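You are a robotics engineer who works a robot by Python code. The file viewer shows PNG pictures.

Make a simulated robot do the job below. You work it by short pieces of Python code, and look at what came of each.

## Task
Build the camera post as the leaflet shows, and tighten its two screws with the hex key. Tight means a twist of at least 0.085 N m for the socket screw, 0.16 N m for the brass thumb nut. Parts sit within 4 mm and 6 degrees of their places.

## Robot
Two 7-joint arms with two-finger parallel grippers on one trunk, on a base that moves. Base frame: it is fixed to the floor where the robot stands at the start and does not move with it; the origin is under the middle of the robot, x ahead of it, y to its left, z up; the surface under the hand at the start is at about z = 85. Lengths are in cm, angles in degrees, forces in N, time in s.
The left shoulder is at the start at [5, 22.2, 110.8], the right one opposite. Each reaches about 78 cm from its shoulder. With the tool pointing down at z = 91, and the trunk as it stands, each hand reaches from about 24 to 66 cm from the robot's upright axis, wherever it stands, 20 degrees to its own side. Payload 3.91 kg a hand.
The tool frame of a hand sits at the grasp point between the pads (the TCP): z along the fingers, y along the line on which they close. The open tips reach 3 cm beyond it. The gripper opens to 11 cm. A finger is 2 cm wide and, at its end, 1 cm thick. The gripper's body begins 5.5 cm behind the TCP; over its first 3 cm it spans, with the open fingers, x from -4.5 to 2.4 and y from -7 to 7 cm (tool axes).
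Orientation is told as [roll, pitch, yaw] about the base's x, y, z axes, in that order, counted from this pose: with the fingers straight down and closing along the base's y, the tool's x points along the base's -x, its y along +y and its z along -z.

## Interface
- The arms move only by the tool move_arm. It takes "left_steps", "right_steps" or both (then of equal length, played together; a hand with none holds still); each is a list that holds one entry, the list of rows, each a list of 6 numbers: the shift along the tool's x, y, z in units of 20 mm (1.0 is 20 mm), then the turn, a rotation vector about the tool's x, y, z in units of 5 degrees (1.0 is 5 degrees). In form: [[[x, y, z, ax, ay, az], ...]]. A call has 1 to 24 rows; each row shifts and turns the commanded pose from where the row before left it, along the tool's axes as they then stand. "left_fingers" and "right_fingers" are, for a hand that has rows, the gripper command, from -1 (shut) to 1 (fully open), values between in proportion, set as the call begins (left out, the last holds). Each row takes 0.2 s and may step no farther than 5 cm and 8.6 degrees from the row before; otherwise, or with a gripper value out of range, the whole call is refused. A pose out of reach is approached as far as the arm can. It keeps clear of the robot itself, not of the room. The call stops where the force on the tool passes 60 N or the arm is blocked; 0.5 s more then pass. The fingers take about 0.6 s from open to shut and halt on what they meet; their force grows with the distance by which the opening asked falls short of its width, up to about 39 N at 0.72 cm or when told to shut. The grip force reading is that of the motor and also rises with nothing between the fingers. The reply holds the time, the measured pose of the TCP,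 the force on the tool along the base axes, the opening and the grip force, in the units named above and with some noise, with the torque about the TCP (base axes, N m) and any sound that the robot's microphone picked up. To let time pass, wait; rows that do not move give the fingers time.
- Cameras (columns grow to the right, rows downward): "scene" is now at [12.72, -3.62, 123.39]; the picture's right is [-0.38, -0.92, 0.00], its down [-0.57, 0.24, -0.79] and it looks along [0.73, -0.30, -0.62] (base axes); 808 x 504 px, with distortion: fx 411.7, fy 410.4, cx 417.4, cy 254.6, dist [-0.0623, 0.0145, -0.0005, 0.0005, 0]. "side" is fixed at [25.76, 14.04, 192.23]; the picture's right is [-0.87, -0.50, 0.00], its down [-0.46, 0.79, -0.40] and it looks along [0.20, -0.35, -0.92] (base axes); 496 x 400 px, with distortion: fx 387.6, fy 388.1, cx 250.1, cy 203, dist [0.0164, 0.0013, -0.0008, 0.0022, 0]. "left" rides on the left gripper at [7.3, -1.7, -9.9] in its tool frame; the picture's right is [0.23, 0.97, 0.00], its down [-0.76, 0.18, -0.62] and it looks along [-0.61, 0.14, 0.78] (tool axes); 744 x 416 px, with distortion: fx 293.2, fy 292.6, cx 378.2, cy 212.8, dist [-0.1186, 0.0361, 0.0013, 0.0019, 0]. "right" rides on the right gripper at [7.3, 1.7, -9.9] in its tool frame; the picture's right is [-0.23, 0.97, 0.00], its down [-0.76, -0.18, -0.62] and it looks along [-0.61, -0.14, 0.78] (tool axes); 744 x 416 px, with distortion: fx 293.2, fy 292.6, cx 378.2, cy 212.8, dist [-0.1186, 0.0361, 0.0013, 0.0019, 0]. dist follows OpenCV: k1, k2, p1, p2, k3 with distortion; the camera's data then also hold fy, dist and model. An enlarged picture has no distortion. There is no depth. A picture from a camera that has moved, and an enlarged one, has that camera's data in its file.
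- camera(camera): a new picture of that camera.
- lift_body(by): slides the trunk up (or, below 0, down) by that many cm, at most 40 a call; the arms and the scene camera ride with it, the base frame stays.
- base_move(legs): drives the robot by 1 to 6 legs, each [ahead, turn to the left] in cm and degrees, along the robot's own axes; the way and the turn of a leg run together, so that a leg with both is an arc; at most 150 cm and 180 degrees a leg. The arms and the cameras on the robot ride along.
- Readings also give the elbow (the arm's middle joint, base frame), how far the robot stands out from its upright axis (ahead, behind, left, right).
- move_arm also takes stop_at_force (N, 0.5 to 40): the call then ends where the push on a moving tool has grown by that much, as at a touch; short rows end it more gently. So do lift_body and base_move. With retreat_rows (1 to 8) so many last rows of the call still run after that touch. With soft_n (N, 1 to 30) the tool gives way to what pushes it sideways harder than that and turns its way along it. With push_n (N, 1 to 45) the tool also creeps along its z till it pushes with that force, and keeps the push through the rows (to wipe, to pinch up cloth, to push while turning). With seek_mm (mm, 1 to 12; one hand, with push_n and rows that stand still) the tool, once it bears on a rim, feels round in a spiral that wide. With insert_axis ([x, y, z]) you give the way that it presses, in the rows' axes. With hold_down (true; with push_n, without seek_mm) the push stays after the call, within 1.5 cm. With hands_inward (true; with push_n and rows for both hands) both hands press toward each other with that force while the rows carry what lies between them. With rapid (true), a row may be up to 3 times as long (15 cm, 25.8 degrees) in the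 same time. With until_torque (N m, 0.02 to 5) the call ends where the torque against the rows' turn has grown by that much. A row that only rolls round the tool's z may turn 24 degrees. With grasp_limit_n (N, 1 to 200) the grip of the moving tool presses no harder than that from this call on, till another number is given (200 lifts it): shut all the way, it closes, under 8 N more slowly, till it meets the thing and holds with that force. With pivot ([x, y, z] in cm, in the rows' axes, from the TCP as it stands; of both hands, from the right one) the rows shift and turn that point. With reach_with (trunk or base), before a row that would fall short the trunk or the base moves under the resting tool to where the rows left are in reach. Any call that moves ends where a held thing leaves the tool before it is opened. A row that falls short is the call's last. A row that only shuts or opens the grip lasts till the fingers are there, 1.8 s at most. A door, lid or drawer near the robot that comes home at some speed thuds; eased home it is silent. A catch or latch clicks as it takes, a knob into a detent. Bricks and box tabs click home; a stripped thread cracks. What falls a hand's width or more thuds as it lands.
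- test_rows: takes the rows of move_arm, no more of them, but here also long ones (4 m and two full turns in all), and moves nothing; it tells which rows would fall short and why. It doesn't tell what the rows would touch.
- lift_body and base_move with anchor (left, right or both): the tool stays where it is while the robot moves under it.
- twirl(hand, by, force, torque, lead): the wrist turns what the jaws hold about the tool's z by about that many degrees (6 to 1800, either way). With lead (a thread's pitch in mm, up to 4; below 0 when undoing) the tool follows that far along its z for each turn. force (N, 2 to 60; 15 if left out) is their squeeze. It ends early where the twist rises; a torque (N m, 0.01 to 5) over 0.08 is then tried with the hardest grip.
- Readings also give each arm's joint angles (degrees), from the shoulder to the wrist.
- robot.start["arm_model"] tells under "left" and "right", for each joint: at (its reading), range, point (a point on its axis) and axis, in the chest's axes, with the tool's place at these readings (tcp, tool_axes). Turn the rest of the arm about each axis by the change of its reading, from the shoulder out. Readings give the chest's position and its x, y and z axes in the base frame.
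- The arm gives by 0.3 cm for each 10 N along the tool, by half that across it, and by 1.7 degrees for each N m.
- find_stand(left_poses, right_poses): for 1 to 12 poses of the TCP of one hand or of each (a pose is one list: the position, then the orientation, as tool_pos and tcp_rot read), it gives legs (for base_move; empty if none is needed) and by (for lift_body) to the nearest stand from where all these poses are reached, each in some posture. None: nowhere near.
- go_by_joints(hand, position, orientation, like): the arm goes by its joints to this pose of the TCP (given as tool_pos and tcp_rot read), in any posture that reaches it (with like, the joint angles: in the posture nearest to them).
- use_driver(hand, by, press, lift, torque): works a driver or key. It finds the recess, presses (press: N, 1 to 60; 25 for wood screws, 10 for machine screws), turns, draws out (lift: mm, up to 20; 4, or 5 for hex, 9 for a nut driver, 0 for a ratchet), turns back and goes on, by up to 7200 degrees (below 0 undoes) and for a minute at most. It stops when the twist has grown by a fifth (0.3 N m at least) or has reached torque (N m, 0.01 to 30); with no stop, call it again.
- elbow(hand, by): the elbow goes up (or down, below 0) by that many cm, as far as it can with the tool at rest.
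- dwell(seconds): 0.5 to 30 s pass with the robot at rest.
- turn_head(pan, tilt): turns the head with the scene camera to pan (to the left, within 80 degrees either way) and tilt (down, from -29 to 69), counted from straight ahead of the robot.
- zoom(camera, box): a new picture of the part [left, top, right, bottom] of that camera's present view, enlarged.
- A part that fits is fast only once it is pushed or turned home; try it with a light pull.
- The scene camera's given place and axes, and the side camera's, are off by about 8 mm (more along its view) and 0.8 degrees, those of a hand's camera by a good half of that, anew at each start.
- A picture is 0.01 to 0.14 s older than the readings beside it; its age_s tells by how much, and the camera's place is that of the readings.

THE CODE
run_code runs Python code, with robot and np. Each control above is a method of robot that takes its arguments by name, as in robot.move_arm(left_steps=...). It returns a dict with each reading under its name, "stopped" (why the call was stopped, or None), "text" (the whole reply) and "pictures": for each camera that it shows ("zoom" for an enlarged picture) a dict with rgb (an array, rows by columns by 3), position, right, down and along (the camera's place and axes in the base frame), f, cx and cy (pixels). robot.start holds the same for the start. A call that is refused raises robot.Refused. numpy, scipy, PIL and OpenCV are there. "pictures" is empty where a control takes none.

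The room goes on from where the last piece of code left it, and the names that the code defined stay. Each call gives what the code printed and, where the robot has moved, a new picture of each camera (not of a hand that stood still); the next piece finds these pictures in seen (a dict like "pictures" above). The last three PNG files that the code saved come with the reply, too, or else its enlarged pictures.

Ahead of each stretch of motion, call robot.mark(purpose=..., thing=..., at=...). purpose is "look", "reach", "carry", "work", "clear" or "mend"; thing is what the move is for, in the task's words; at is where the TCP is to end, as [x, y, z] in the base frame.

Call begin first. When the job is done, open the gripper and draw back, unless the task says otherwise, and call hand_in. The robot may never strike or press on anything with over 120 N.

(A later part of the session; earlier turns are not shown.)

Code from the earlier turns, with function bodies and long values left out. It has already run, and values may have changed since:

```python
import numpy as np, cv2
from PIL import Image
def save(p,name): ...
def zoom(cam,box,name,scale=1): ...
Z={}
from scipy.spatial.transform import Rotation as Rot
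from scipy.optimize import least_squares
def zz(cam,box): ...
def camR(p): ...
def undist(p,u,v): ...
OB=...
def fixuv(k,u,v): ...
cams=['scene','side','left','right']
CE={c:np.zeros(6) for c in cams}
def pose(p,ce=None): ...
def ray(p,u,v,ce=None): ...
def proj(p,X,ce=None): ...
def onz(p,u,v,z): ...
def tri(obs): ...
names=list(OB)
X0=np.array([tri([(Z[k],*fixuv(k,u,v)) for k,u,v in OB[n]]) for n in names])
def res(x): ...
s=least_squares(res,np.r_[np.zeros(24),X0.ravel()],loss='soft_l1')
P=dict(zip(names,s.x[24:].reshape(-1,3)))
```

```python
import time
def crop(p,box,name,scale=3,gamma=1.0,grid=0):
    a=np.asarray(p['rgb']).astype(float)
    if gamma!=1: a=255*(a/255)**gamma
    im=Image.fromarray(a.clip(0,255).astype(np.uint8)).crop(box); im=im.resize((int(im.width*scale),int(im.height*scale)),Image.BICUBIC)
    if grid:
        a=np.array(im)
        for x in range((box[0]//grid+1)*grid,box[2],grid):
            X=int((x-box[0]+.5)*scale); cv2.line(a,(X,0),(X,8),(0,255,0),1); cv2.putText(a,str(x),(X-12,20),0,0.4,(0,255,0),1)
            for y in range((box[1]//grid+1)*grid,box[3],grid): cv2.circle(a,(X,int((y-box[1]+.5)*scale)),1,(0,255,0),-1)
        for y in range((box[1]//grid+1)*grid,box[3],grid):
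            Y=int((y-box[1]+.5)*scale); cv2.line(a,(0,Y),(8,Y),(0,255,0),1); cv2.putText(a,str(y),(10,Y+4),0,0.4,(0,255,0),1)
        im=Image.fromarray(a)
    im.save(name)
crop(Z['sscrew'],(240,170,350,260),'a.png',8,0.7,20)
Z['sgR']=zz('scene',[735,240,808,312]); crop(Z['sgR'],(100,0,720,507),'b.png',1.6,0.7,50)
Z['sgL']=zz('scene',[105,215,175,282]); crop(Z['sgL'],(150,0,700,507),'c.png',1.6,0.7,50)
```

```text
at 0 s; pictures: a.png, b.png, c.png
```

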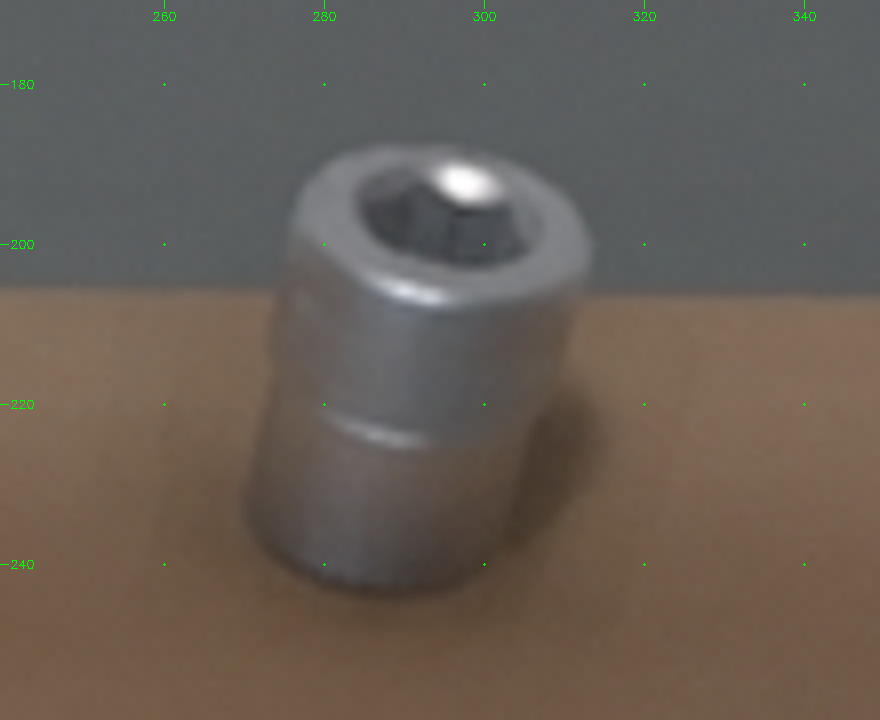

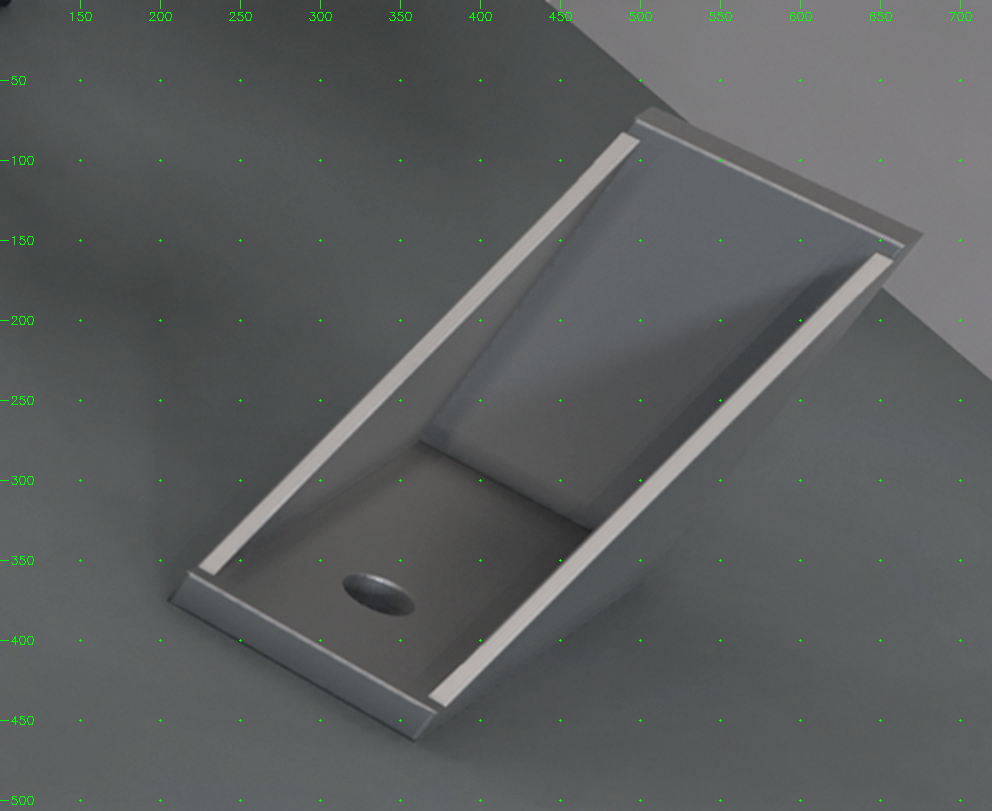

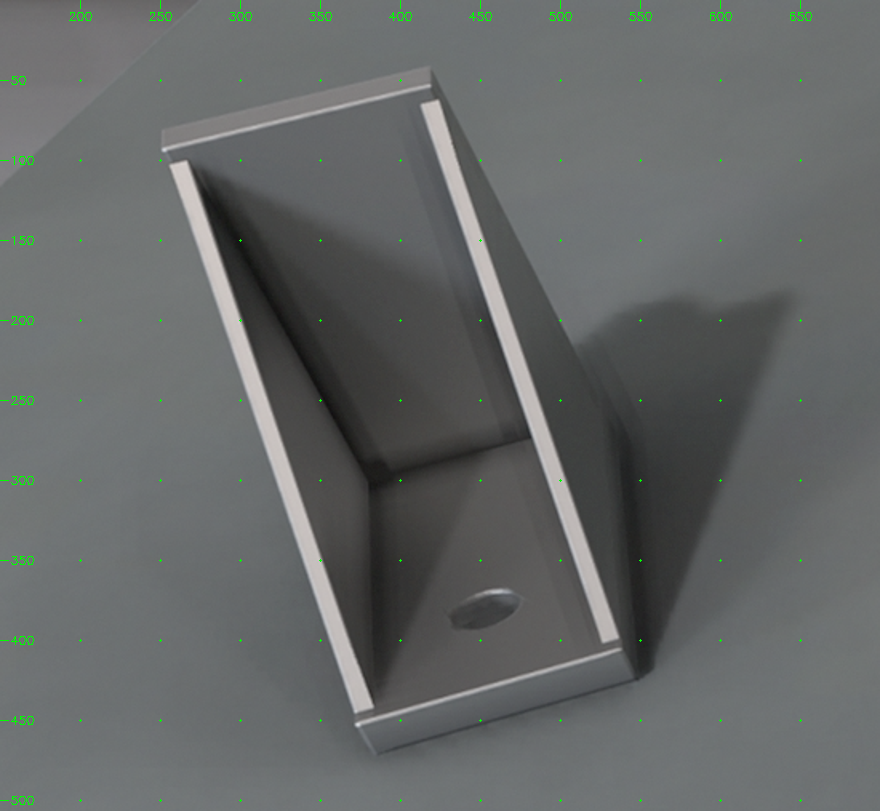

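```python
def onvert(p,u,v,xy):
    o,d=ray(p,u,v); t=np.dot(np.array(xy[:2])-o[:2],d[:2])/np.dot(d[:2],d[:2]); return o+t*d
def onplane(p,u,v,X,n):
    o,d=ray(p,u,v); return o+d*np.dot(np.array(X)-o,n)/np.dot(d,n)
def ang(v): return np.degrees(np.arctan2(v[1],v[0]))
def unit(v): v=np.asarray(v,float); return v/np.linalg.norm(v)
def hd(a): return np.array([np.cos(np.radians(a)),np.sin(np.radians(a)),0])
UP=np.array([0,0,1.])
print('table z from base',onvert(Z['sbase'],672,483,P['bNR']),onvert(Z['sbase'],64,273,P['bNL']))
print('table z from collar',onvert(Z['sarm'],368,441,P['cNL']),onvert(Z['sarm'],490,418,P['cNR']))
print('table z from post',onvert(Z['post'],69,419,P['pPN']))
print('table z from block',onvert(Z['sscrew'],210,306,P['kNL']),onvert(Z['sscrew'],574,309,P['kNR']))
zt=85.75
for k,(a,b,at,bt,ta,tb,tai,h) in dict(sgR=((204,375),(359,464),(218,358),(372,446),(507,66),(677,146),(497,74),(336.5,371)),sgL=((385,471),(548,424),(372,452),(538,405),(251,81),(418,42),(251,93),(453,380.5))).items():
    p=Z[k]; A=onz(p,*a,zt);B=onz(p,*b,zt); At=onvert(p,*at,A);Bt=onvert(p,*bt,B); w=unit(B-A); back=np.cross(UP,w)
    TA=onplane(p,*ta,A,w);TB=onplane(p,*tb,B,w);TI=onplane(p,*tai,A,w);H=onz(p,*h,At[2])
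    print(k,A,B,'w',np.linalg.norm(B-A),'floor',At[2]-zt,Bt[2]-zt,'back dir',ang(back),'top',(TA-A)@back,TA[2]-zt,(TB-A)@back,TB[2]-zt,(TI-A)@back,'hole',(H-A)@back,(H-A)@w)
# cheeks
for nm,o in dict(fL=[('sbase',368,133),('rbase',407,259),('dbase',343,381)],fR=[('sbase',463,160),('rbase',360,227),('dbase',407,370)],rL=[('sbase',380,66),('rbase',370,314),('dbase',325,306)],rR=[('sbase',469,90),('rbase',325,286),('dbase',383,298)]).items():
    X=tri([(Z[k],*fixuv(k,u,v)) for k,u,v in o]); C=(P['hL']+P['hR'])/2; a=unit(P['hL']-P['hR']); f=np.cross(UP,a); print(nm,(X-C)@a,(X-C)@f,X[2]-C[2])
print('sleeve',[tri([(Z['sarm'],*a),(Z['darm'],*fixuv('darm',*b))]) for a,b in [((676,57),(284,101)),((762,57),(339,65)),((744,104),(368,109)),((653,104),(315,145))]])
print('cam',[tri([(Z['scam'],*a),(Z['rcam'],*b)]) for a,b in [((204,68),(438,385)),((294,73),(381,374)),((350,143),(376,306)),((256,136),(440,320)),((345,175),(364,305))]])
print('edge',onz(dict(robot.start['pictures']['scene'],cam='scene'),100,420,zt),onz(dict(robot.start['pictures']['scene'],cam='scene'),700,431,zt))
Z['skey2']=zz('scene',[350,208,415,265])
crop(Z['skey2'],(100,0,720,507),'a.png',1.6,0.6,50)
Z['lkey2']=zz('left',[235,205,290,265]); crop(Z['lkey2'],(150,0,600,417),'b.png',2,0.6,50)
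Z['rkey2']=zz('right',[470,180,525,240]); crop(Z['rkey2'],(150,0,600,417),'c.png',2,0.6,50)
```

```text
table z from base [ 23.54 -38.95  86.08] [ 37.52 -26.5   86.06]
table z from collar [61.06  7.83 85.82] [60.64  3.54 85.85]
table z from post [42.5   7.66 85.92]
table z from block [ 53.1  -40.16  85.79] [ 49.12 -49.29  85.85]
sgR [ 31.72 -59.43  85.75] [ 28.96 -59.8   85.75] w 2.781570036097645 floor 0.4789705074916526 0.4744232707717799 back dir -82.36703012969208 top 5.392201312535517 5.61051231577305 5.361910104810087 5.622855533331602 5.102764663252513 hole 1.6239887794452572 1.3748816562331836
sgL [66.74 17.   85.75] [67.08 14.29 85.75] w 2.7328852897715192 floor 0.492004592050165 0.47829822460420246 back dir 7.1823749700209 top 5.501820877946166 5.570307557685524 5.672802051303926 5.4574020890811 5.060648052587074 hole 1.5874838731750582 1.3607274868723824
fL 1.484347597820413 1.7708715713817886 4.685993563083699
fR -1.4376883321153289 1.7858561764077998 4.720103687086308
rL 1.4042279240674678 -1.9044250635683884 4.7980110219533
rR -1.4087093585655637 -1.9173549367004439 4.738015809254392
sleeve [array([75.38, -6.73, 91.72]), array([ 73.8 , -10.33,  91.81]), array([70.68, -8.87, 91.39]), array([72.11, -5.27, 91.43])]
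cam [array([ 47.74, -65.35,  89.18]), array([ 46.08, -68.38,  89.21]), array([ 41.6 , -65.68,  89.25]), array([ 43.18, -62.36,  89.47]), array([ 42.65, -68.9 ,  86.19])]
edge [43.99 18.24 85.75] [ 20.31 -36.47  85.75]
at 0 s; pictures: a.png, b.png, c.png
```

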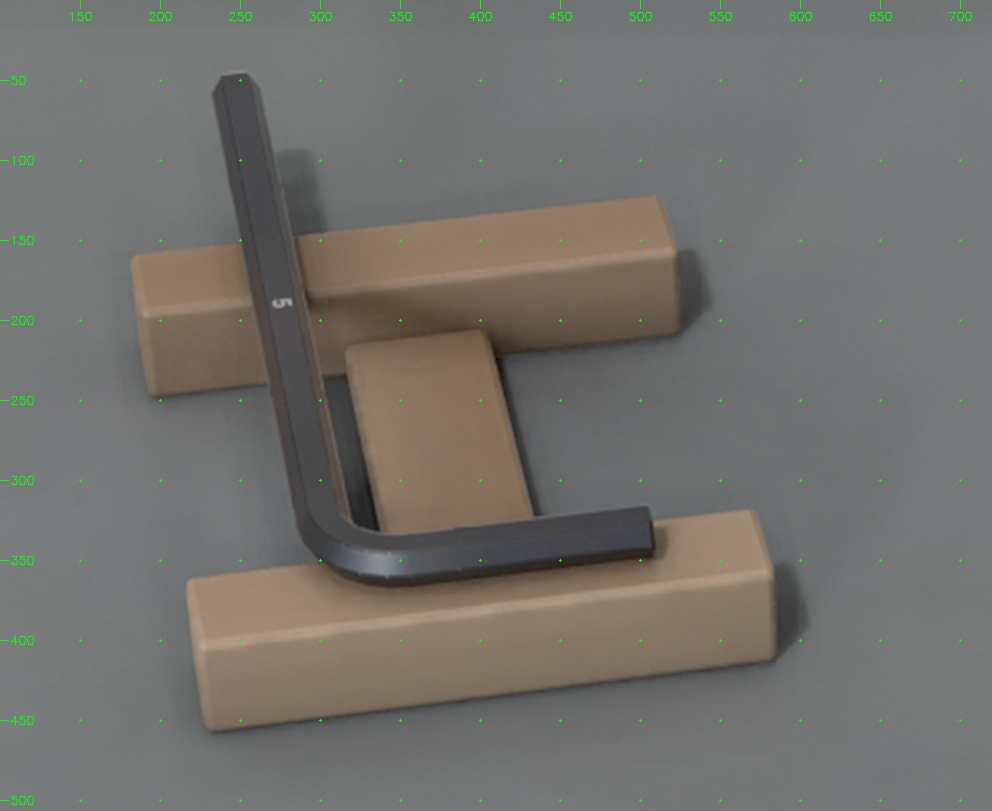

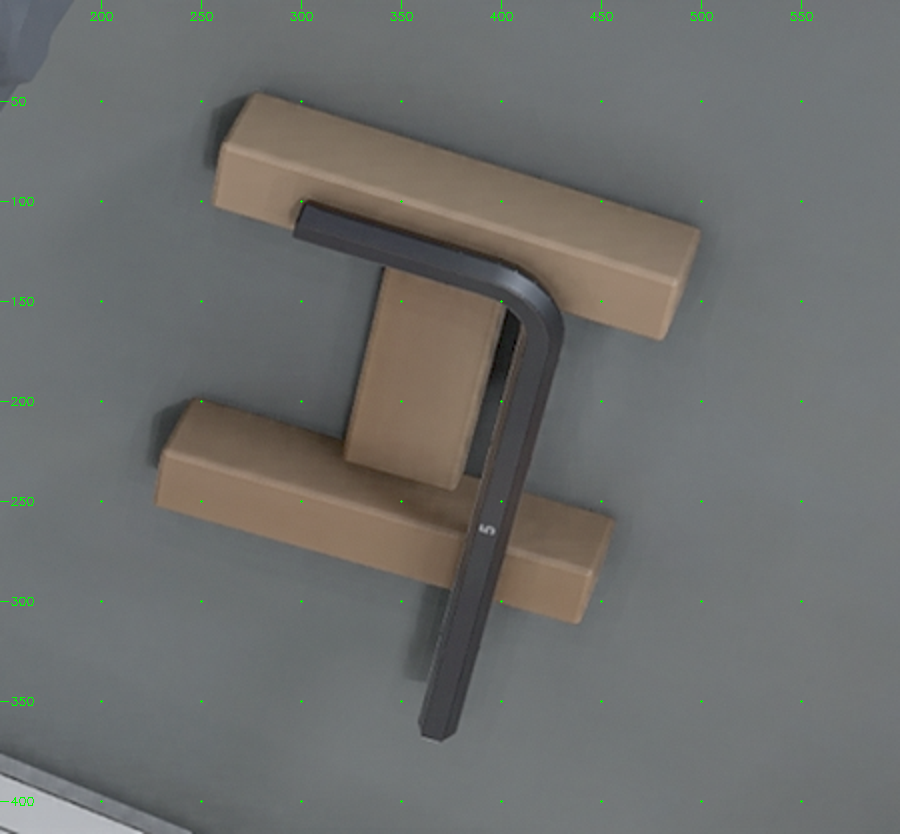

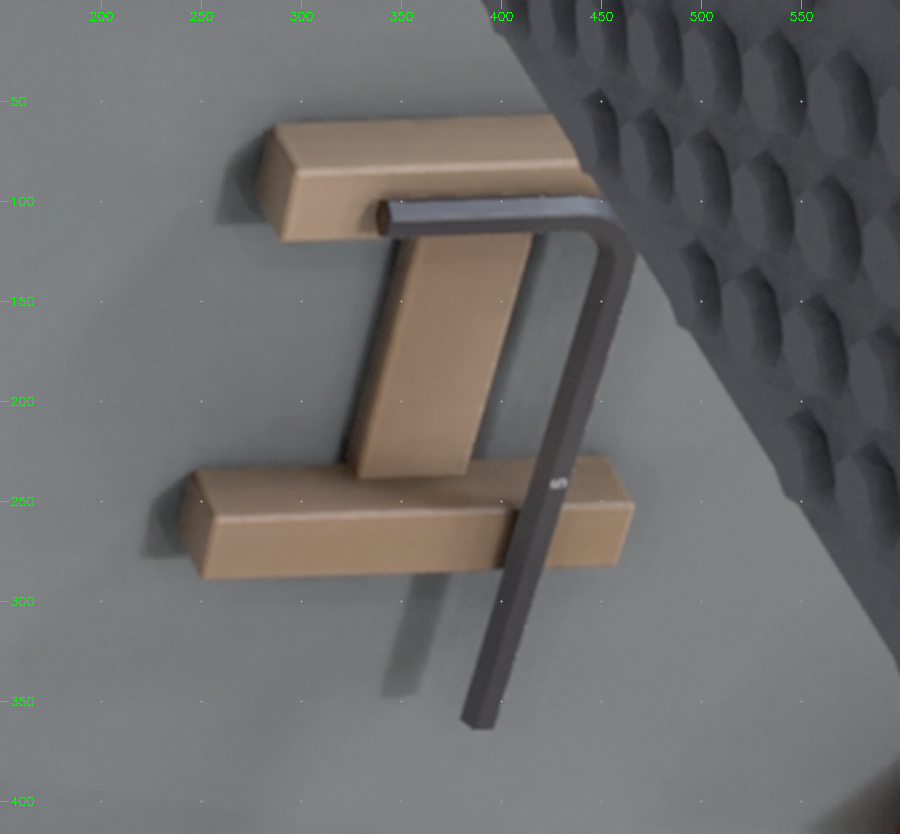

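```python
S0={k:dict(p,cam=k) for k,p in robot.start['pictures'].items()}
R0=np.array([[-1,0,0],[0,1,0],[0,0,-1.]])
def rpy2R(r): return Rot.from_euler('xyz',r,degrees=True).as_matrix()@R0
def R2rpy(R): return Rot.from_matrix(R@R0.T).as_euler('xyz',degrees=True)
def tcp(r,h): return np.array(r[h+'_tool_pos'],float),rpy2R(r[h+'_tcp_rot'])
p,R=tcp(robot.start,'right')
for nm,(u,v) in dict(a=(167,315),b=(615,246),c=(135,380),d=(680,327)).items():
    X=onplane(S0['right'],u,v,p+R@[2.4,0,0],R[:,0]); print(nm,(X-p)@R)
Z['icon']=zz('scene',[425,36,465,60]); crop(Z['icon'],(250,130,560,400),'a.png',3,0.8,20)
Z['fing']=zz('scene',[340,90,440,210]); crop(Z['fing'],(150,0,650,507),'b.png',1.8,0.55,50)
Z['dgrip']=zz('side',[305,55,405,185]); crop(Z['dgrip'],(0,0,496,394),'c.png',2.2,0.7,50)
```

```text
a [ 2.4  -5.14 -6.31]
b [ 2.4   5.84 -6.17]
c [ 2.4  -4.93 -7.98]
d [ 2.4   5.76 -8.03]
at 0 s; pictures: a.png, b.png, c.png
```

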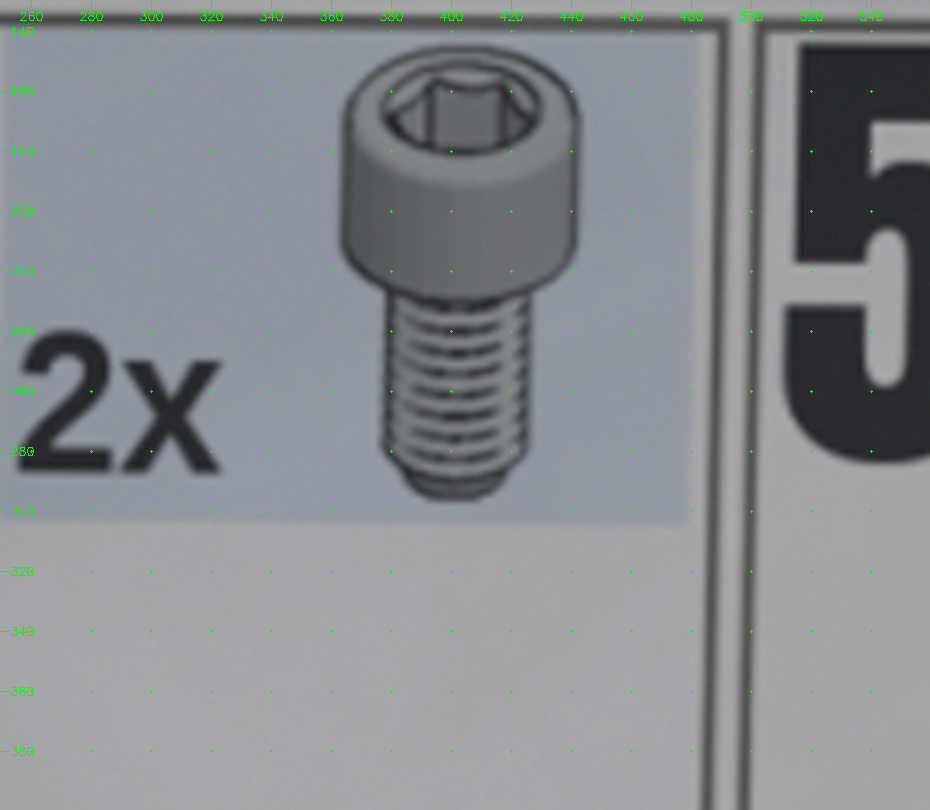

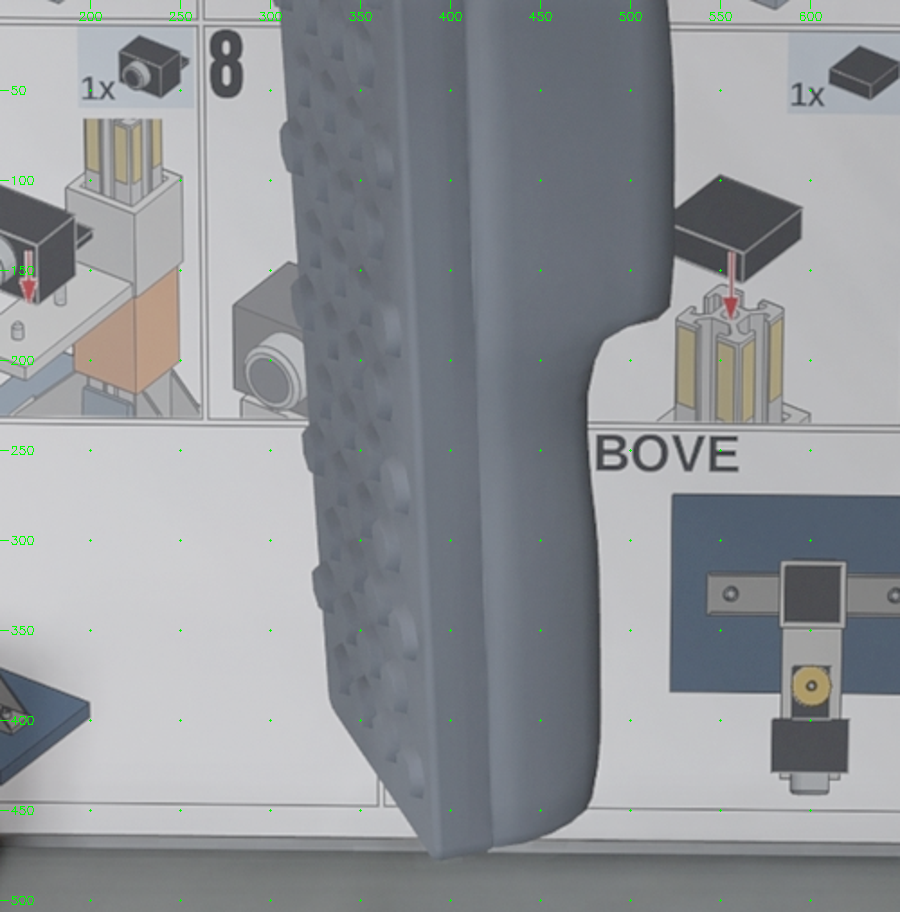

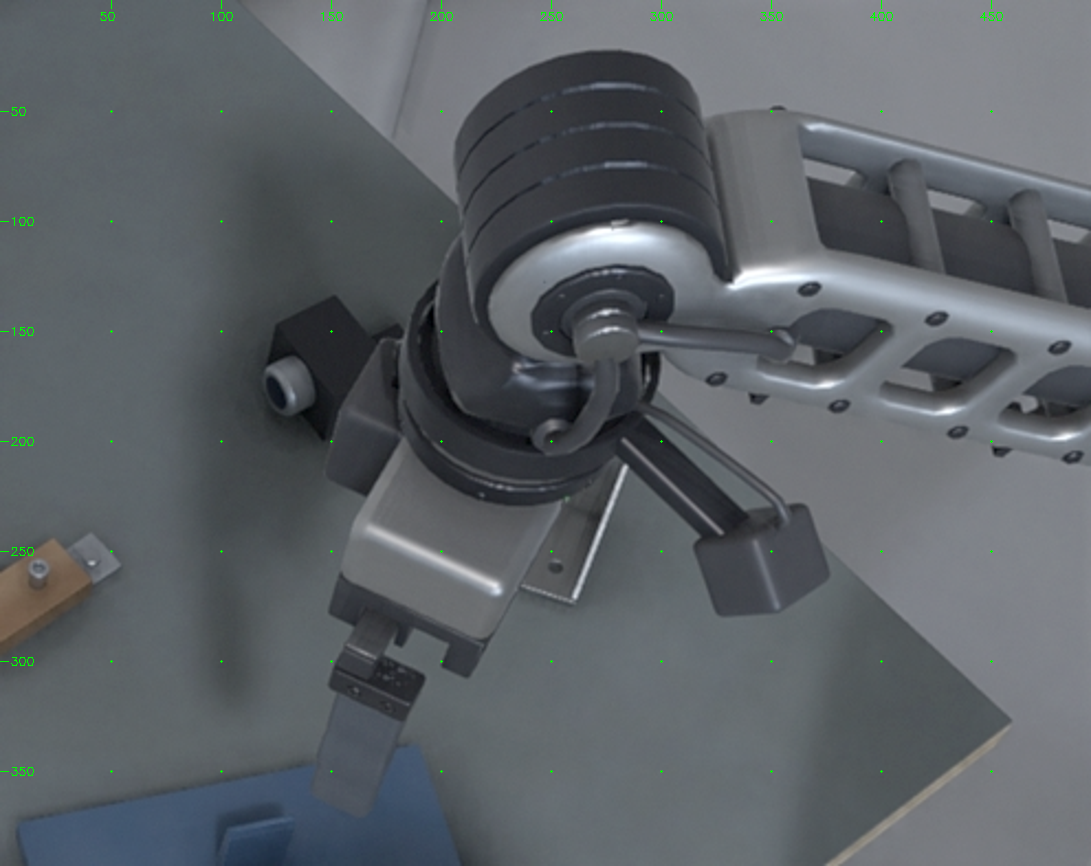

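```python
Z['dgL']=zz('side',[85,272,125,305]); crop(Z['dgL'],(80,50,420,350),'a.png',3,0.7,50)
Z['rgR']=zz('right',[155,80,225,135]); crop(Z['rgR'],(100,0,650,417),'b.png',1.8,0.6,50)
Z['rsock']=zz('right',[325,45,395,125]); crop(Z['rsock'],(150,0,600,417),'c.png',2.1,0.5,50)
```

```text
at 0 s; pictures: a.png, b.png, c.png
```

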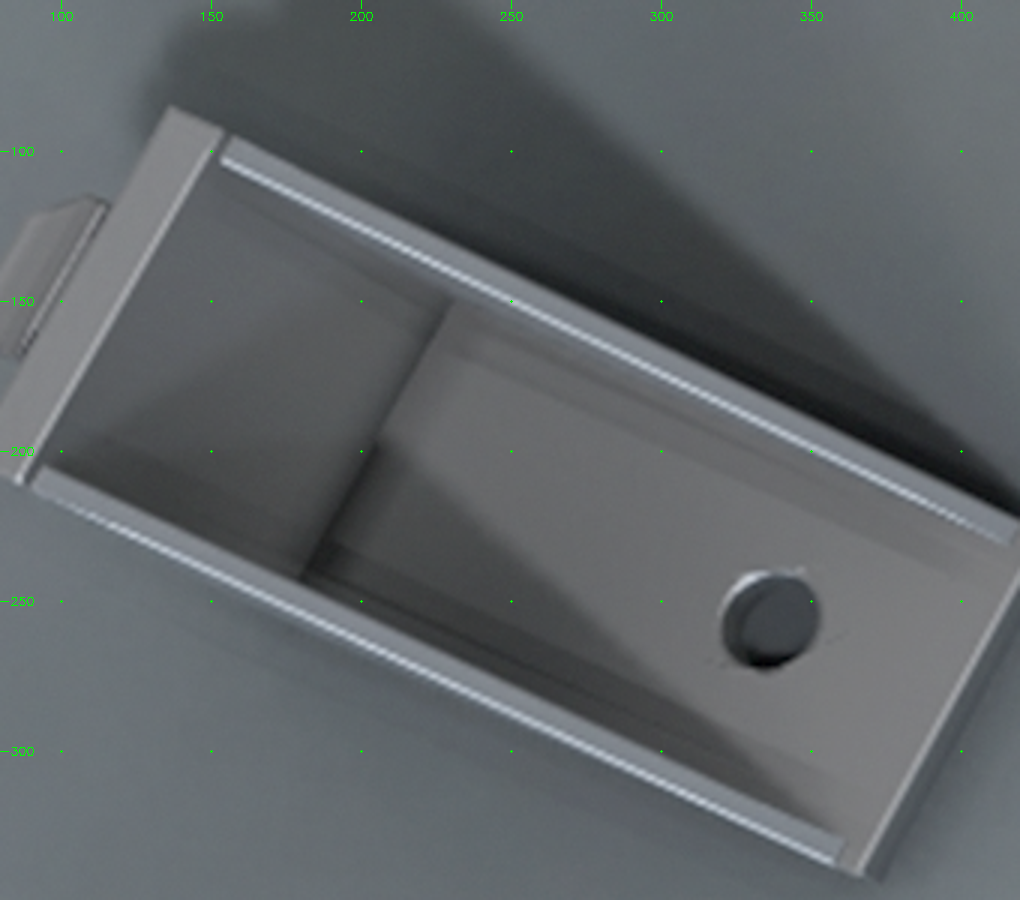

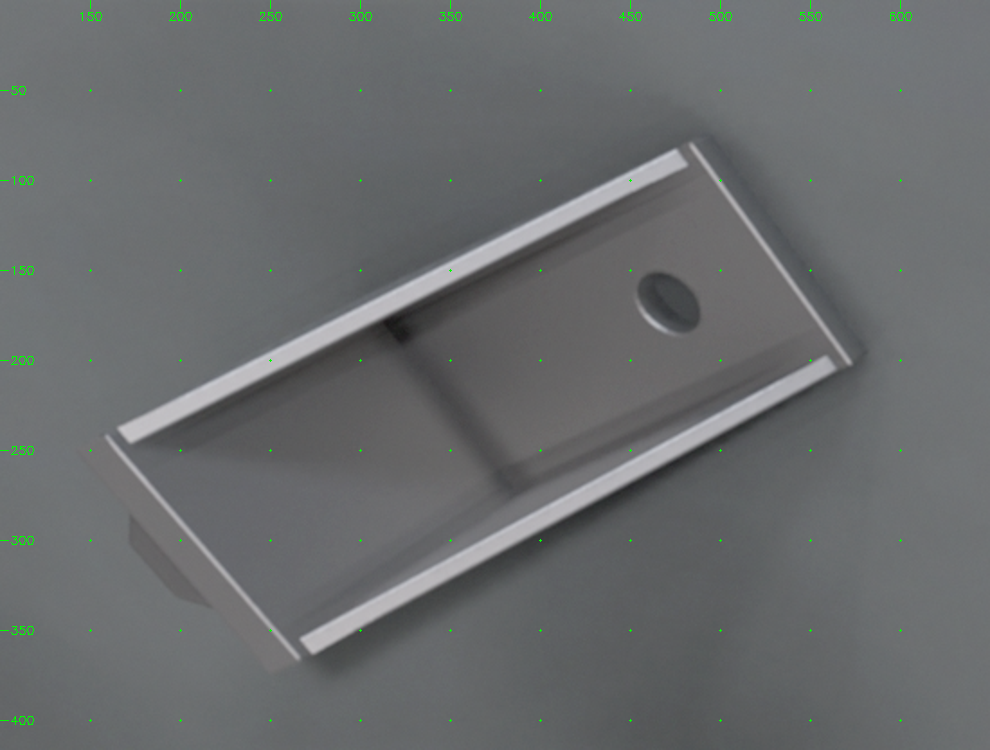

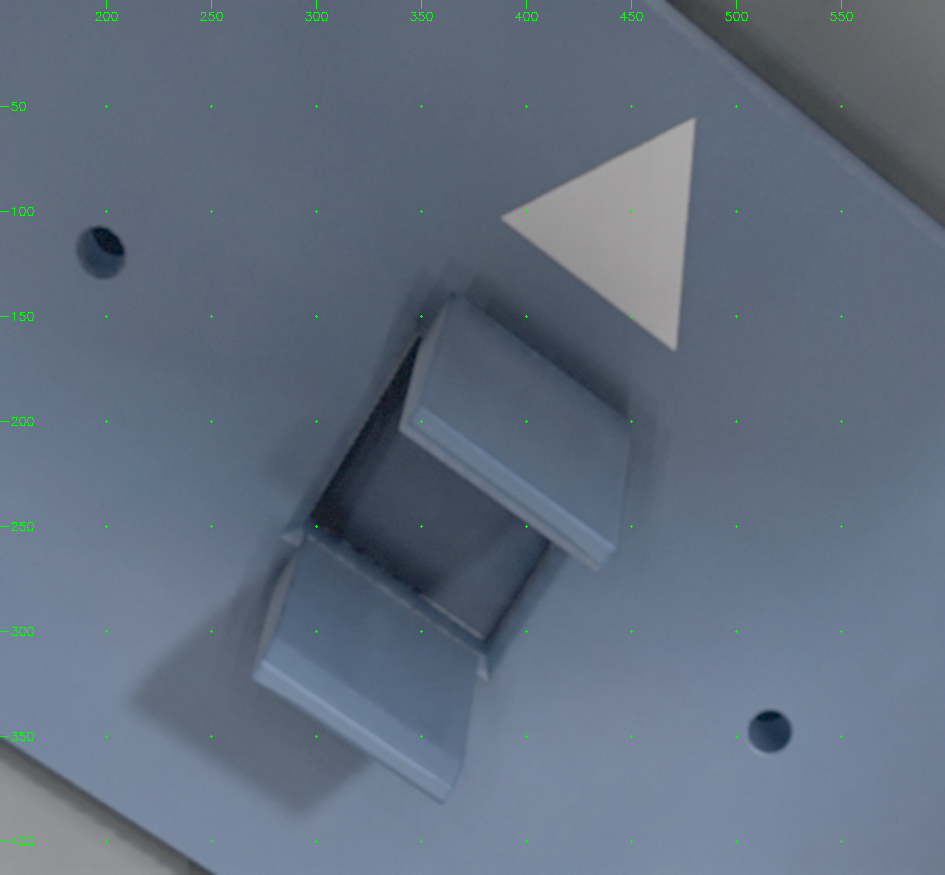

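```python
Z['ssock']=zz('scene',[575,268,660,355]); crop(Z['ssock'],(150,0,660,507),'a.png',1.8,0.5,50)
Z['dsock']=zz('side',[295,170,335,212]); crop(Z['dsock'],(50,0,450,394),'b.png',2.3,0.5,50)
Z['p3']=zz('side',[122,92,162,135]); crop(Z['p3'],(50,0,450,394),'c.png',2.3,0.7,0)
```

```text
at 0 s; pictures: a.png, b.png, c.png
```

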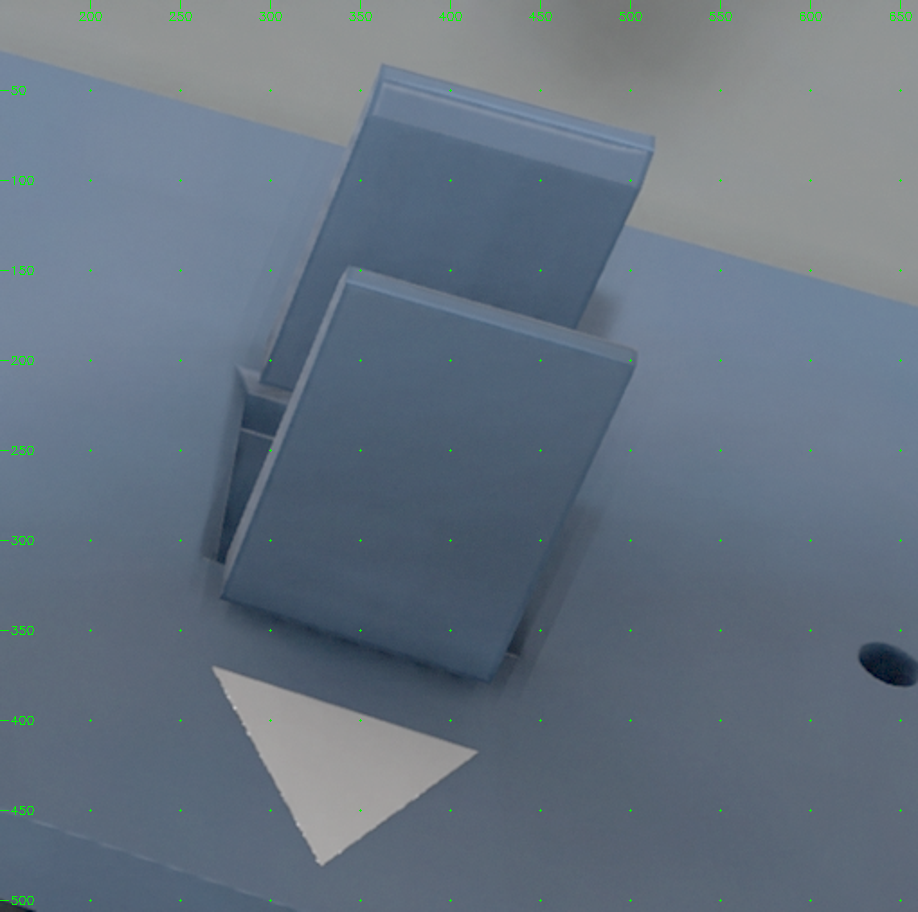

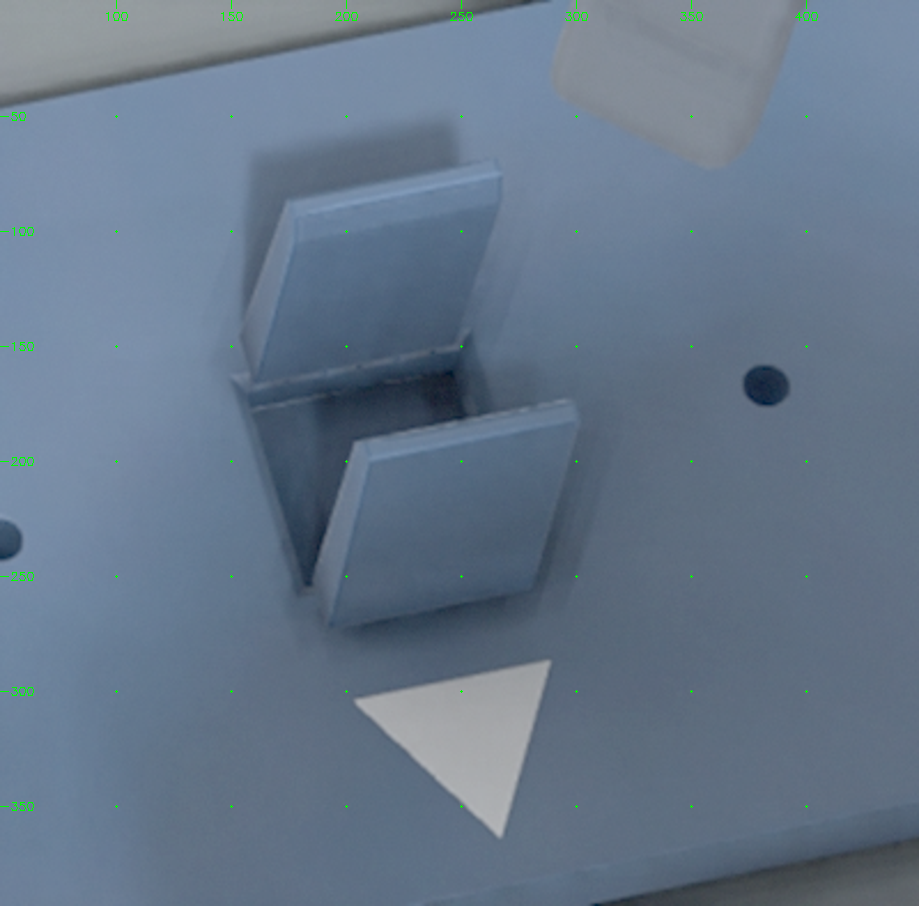

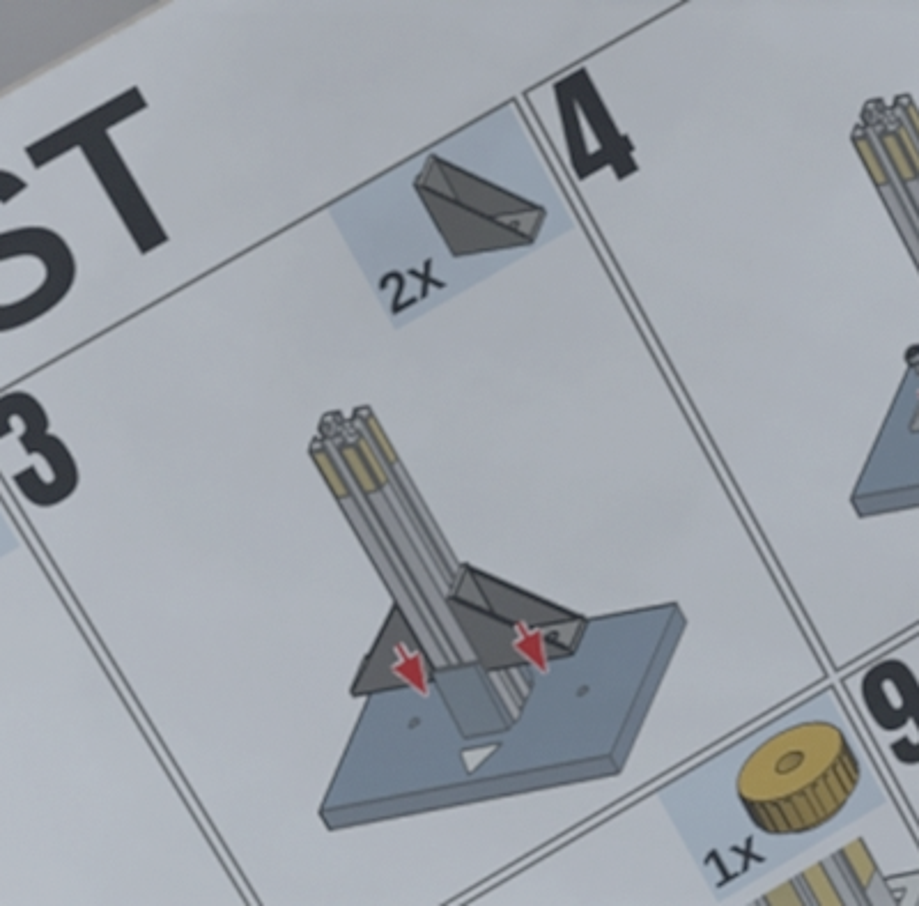

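```python
Z['stud']=zz('scene',[245,235,315,280]); crop(Z['stud'],(100,50,808,450),'a.png',1.5,0.8,50)
Z['dlow']=zz('side',[230,190,430,400]); crop(Z['dlow'],(50,0,450,394),'b.png',2.3,0.7,50)
crop(S0['scene'],(0,380,808,504),'c.png',1.5,0.7,50)
AM=robot.start['arm_model']
def fk(h,q,full=False):
    m=AM[h]; R=np.eye(3); t=np.zeros(3); pts=[];axs=[]
    for i in range(7):
        a=R@unit(m['axis'][i]); p=R@np.array(m['point'][i])+t; pts.append(p);axs.append(a)
        Ri=Rot.from_rotvec(a*np.radians(q[i]-m['at'][i])).as_matrix(); R=Ri@R; t=Ri@(t-p)+p
    X=R@np.array(m['tcp'])+t; T=R@np.array(m['tool_axes']).T
    return (X,T,np.array(pts),np.array(axs)) if full else (X,T)
print(fk('left',AM['left']['at']))
TU=hd(-23.5);TV=hd(66.5)
for nm,X in dict(edge=[43.99,18.24,0],edge2=[20.31,-36.47,0]).items(): print(nm,np.dot(X,TU),np.dot(X,TV))
for uv in [(45,432),(125,500),(790,490),(632,445),(655,500),(230,440),(212,500)]:
    o,d=ray(S0['scene'],*uv); print(uv,[ (np.round((o+d*(uu-o@TU)/(d@TU))@TV,1),np.round((o+d*(uu-o@TU)/(d@TU))[2],1)) for uu in (38,42,80)])
for uv in [(190,150),(683,154)]: X=onz(S0['scene'],*uv,85.75); print(X@TU,X@TV)
```

```text
(array([27.85, -2.17,  6.29]), array([[-1., -0.,  0.],
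       [-0.,  1., -0.],
       [-0., -0., -1.]]))
edge 33.068289655005124 34.26814729880625
edge2 33.16786865446559 -25.346587322953724
(45, 432) [(np.float64(52.0), np.float64(72.5)), (np.float64(60.0), np.float64(64.3)), (np.float64(135.9), np.float64(-13.5))]
(125, 500) [(np.float64(51.6), np.float64(49.8)), (np.float64(59.6), np.float64(37.9)), (np.float64(134.9), np.float64(-74.6))]
(790, 490) [(np.float64(-54.6), np.float64(58.4)), (np.float64(-63.7), np.float64(47.9)), (np.float64(-150.4), np.float64(-51.5))]
(632, 445) [(np.float64(-24.7), np.float64(73.3)), (np.float64(-29.0), np.float64(65.2)), (np.float64(-69.9), np.float64(-11.5))]
(655, 500) [(np.float64(-34.6), np.float64(55.2)), (np.float64(-40.5), np.float64(44.2)), (np.float64(-96.7), np.float64(-60.0))]
(230, 440) [(np.float64(26.5), np.float64(72.8)), (np.float64(30.3), np.float64(64.6)), (np.float64(67.3), np.float64(-12.8))]
(212, 500) [(np.float64(35.8), np.float64(51.9)), (np.float64(41.2), np.float64(40.4)), (np.float64(92.4), np.float64(-68.9))]
96.79290345307378 54.10419312467035
97.65105657163326 -55.506868100623116
at 0 s; pictures: a.png, b.png, c.png
```

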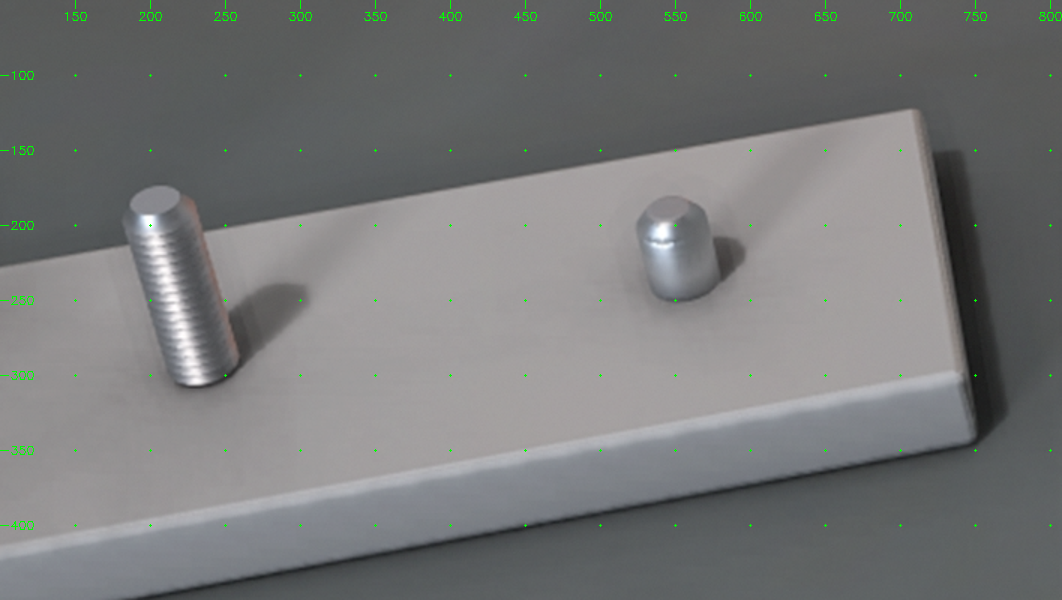

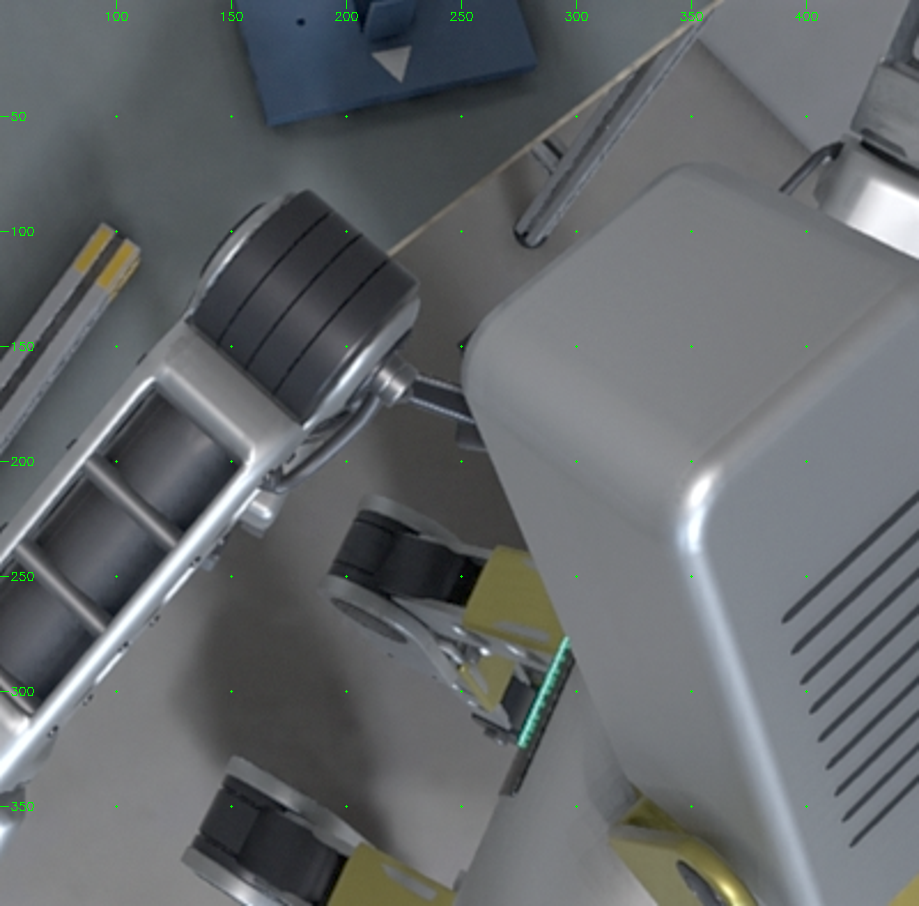

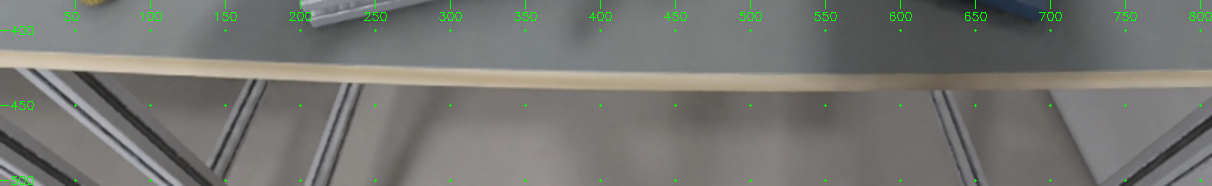

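```python
for h in('left','right'):
    X,T,pts,axs=fk(h,np.zeros(7),True); print(h,X,'\n',T,'\n',pts,'\n',axs)
for uv in [(700,440),(740,500)]: X=onz(S0['scene'],*uv,0); print('wall',X@TU,X@TV)
for uv in [(345,235),(400,300)]: X=onz(S0['side'],*uv,0); print('side floor',X@TU,X@TV)
for uv in [(228,104)]: X=onz(Z['dlow'],280,104,0); print('leg',X@TU,X@TV); X=onz(Z['dlow'],355,20,0); print('wall',X@TU,X@TV);X=onz(Z['dlow'],402,65,0); print('wall',X@TU,X@TV)
for uv in [(261,201),(500,203)]: X=onz(S0['scene'],*uv,85.8); print('leaflet',X@TU,X@TV)
X=tri([(S0['scene'],257,22),(S0['side'],52,134)]);print('leaflet top',X@TU,X@TV,X[2])
print(robot.find_stand.__doc__)
```

```text
left [  5.    22.24 -77.55] 
 [[-1. -0. -0.]
 [-0.  1.  0.]
 [ 0.  0. -1.]] 
 [[  5.    15.78   0.  ]
 [  5.    22.22   0.  ]
 [  5.    22.22  -8.93]
 [  7.    22.23 -29.76]
 [  5.    22.23 -38.97]
 [  5.    22.23 -58.55]
 [  5.    22.23 -64.05]] 
 [[ 0. -1.  0.]
 [ 1.  0. -0.]
 [ 0. -0.  1.]
 [ 0. -1. -0.]
 [ 0. -0.  1.]
 [ 0. -1. -0.]
 [ 0. -0.  1.]]
right [  5.01 -22.22 -77.57] 
 [[-1.  0.  0.]
 [ 0.  1. -0.]
 [-0. -0. -1.]] 
 [[  5.   -15.78   0.  ]
 [  5.   -22.22   0.  ]
 [  5.   -22.21  -8.93]
 [  7.   -22.22 -29.77]
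 [  5.01 -22.22 -38.98]
 [  5.   -22.22 -58.57]
 [  5.   -22.22 -64.07]] 
 [[ 0. -1.  0.]
 [-1.  0. -0.]
 [ 0. -0. -1.]
 [ 0. -1.  0.]
 [-0. -0. -1.]
 [ 0. -1.  0.]
 [ 0. -0. -1.]]
wall 75.71377480752298 -86.3056105238663
wall 57.80130717361435 -88.99004313021375
side floor 41.66384995657134 -54.36612909133772
side floor 1.302722182525051 -53.0092543372534
leg 37.00594577542609 -51.25180198025611
wall 42.647670444378704 -85.3923443337769
wall 24.94765872063775 -86.04512660110314
leaflet 75.10290661658325 30.88049742410055
leaflet 75.27358778186493 -11.374427346604827
leaflet top 89.93808386420827 30.380457552386257 112.13073162449388
None
at 0 s; pictures: none, as the robot has not moved
```

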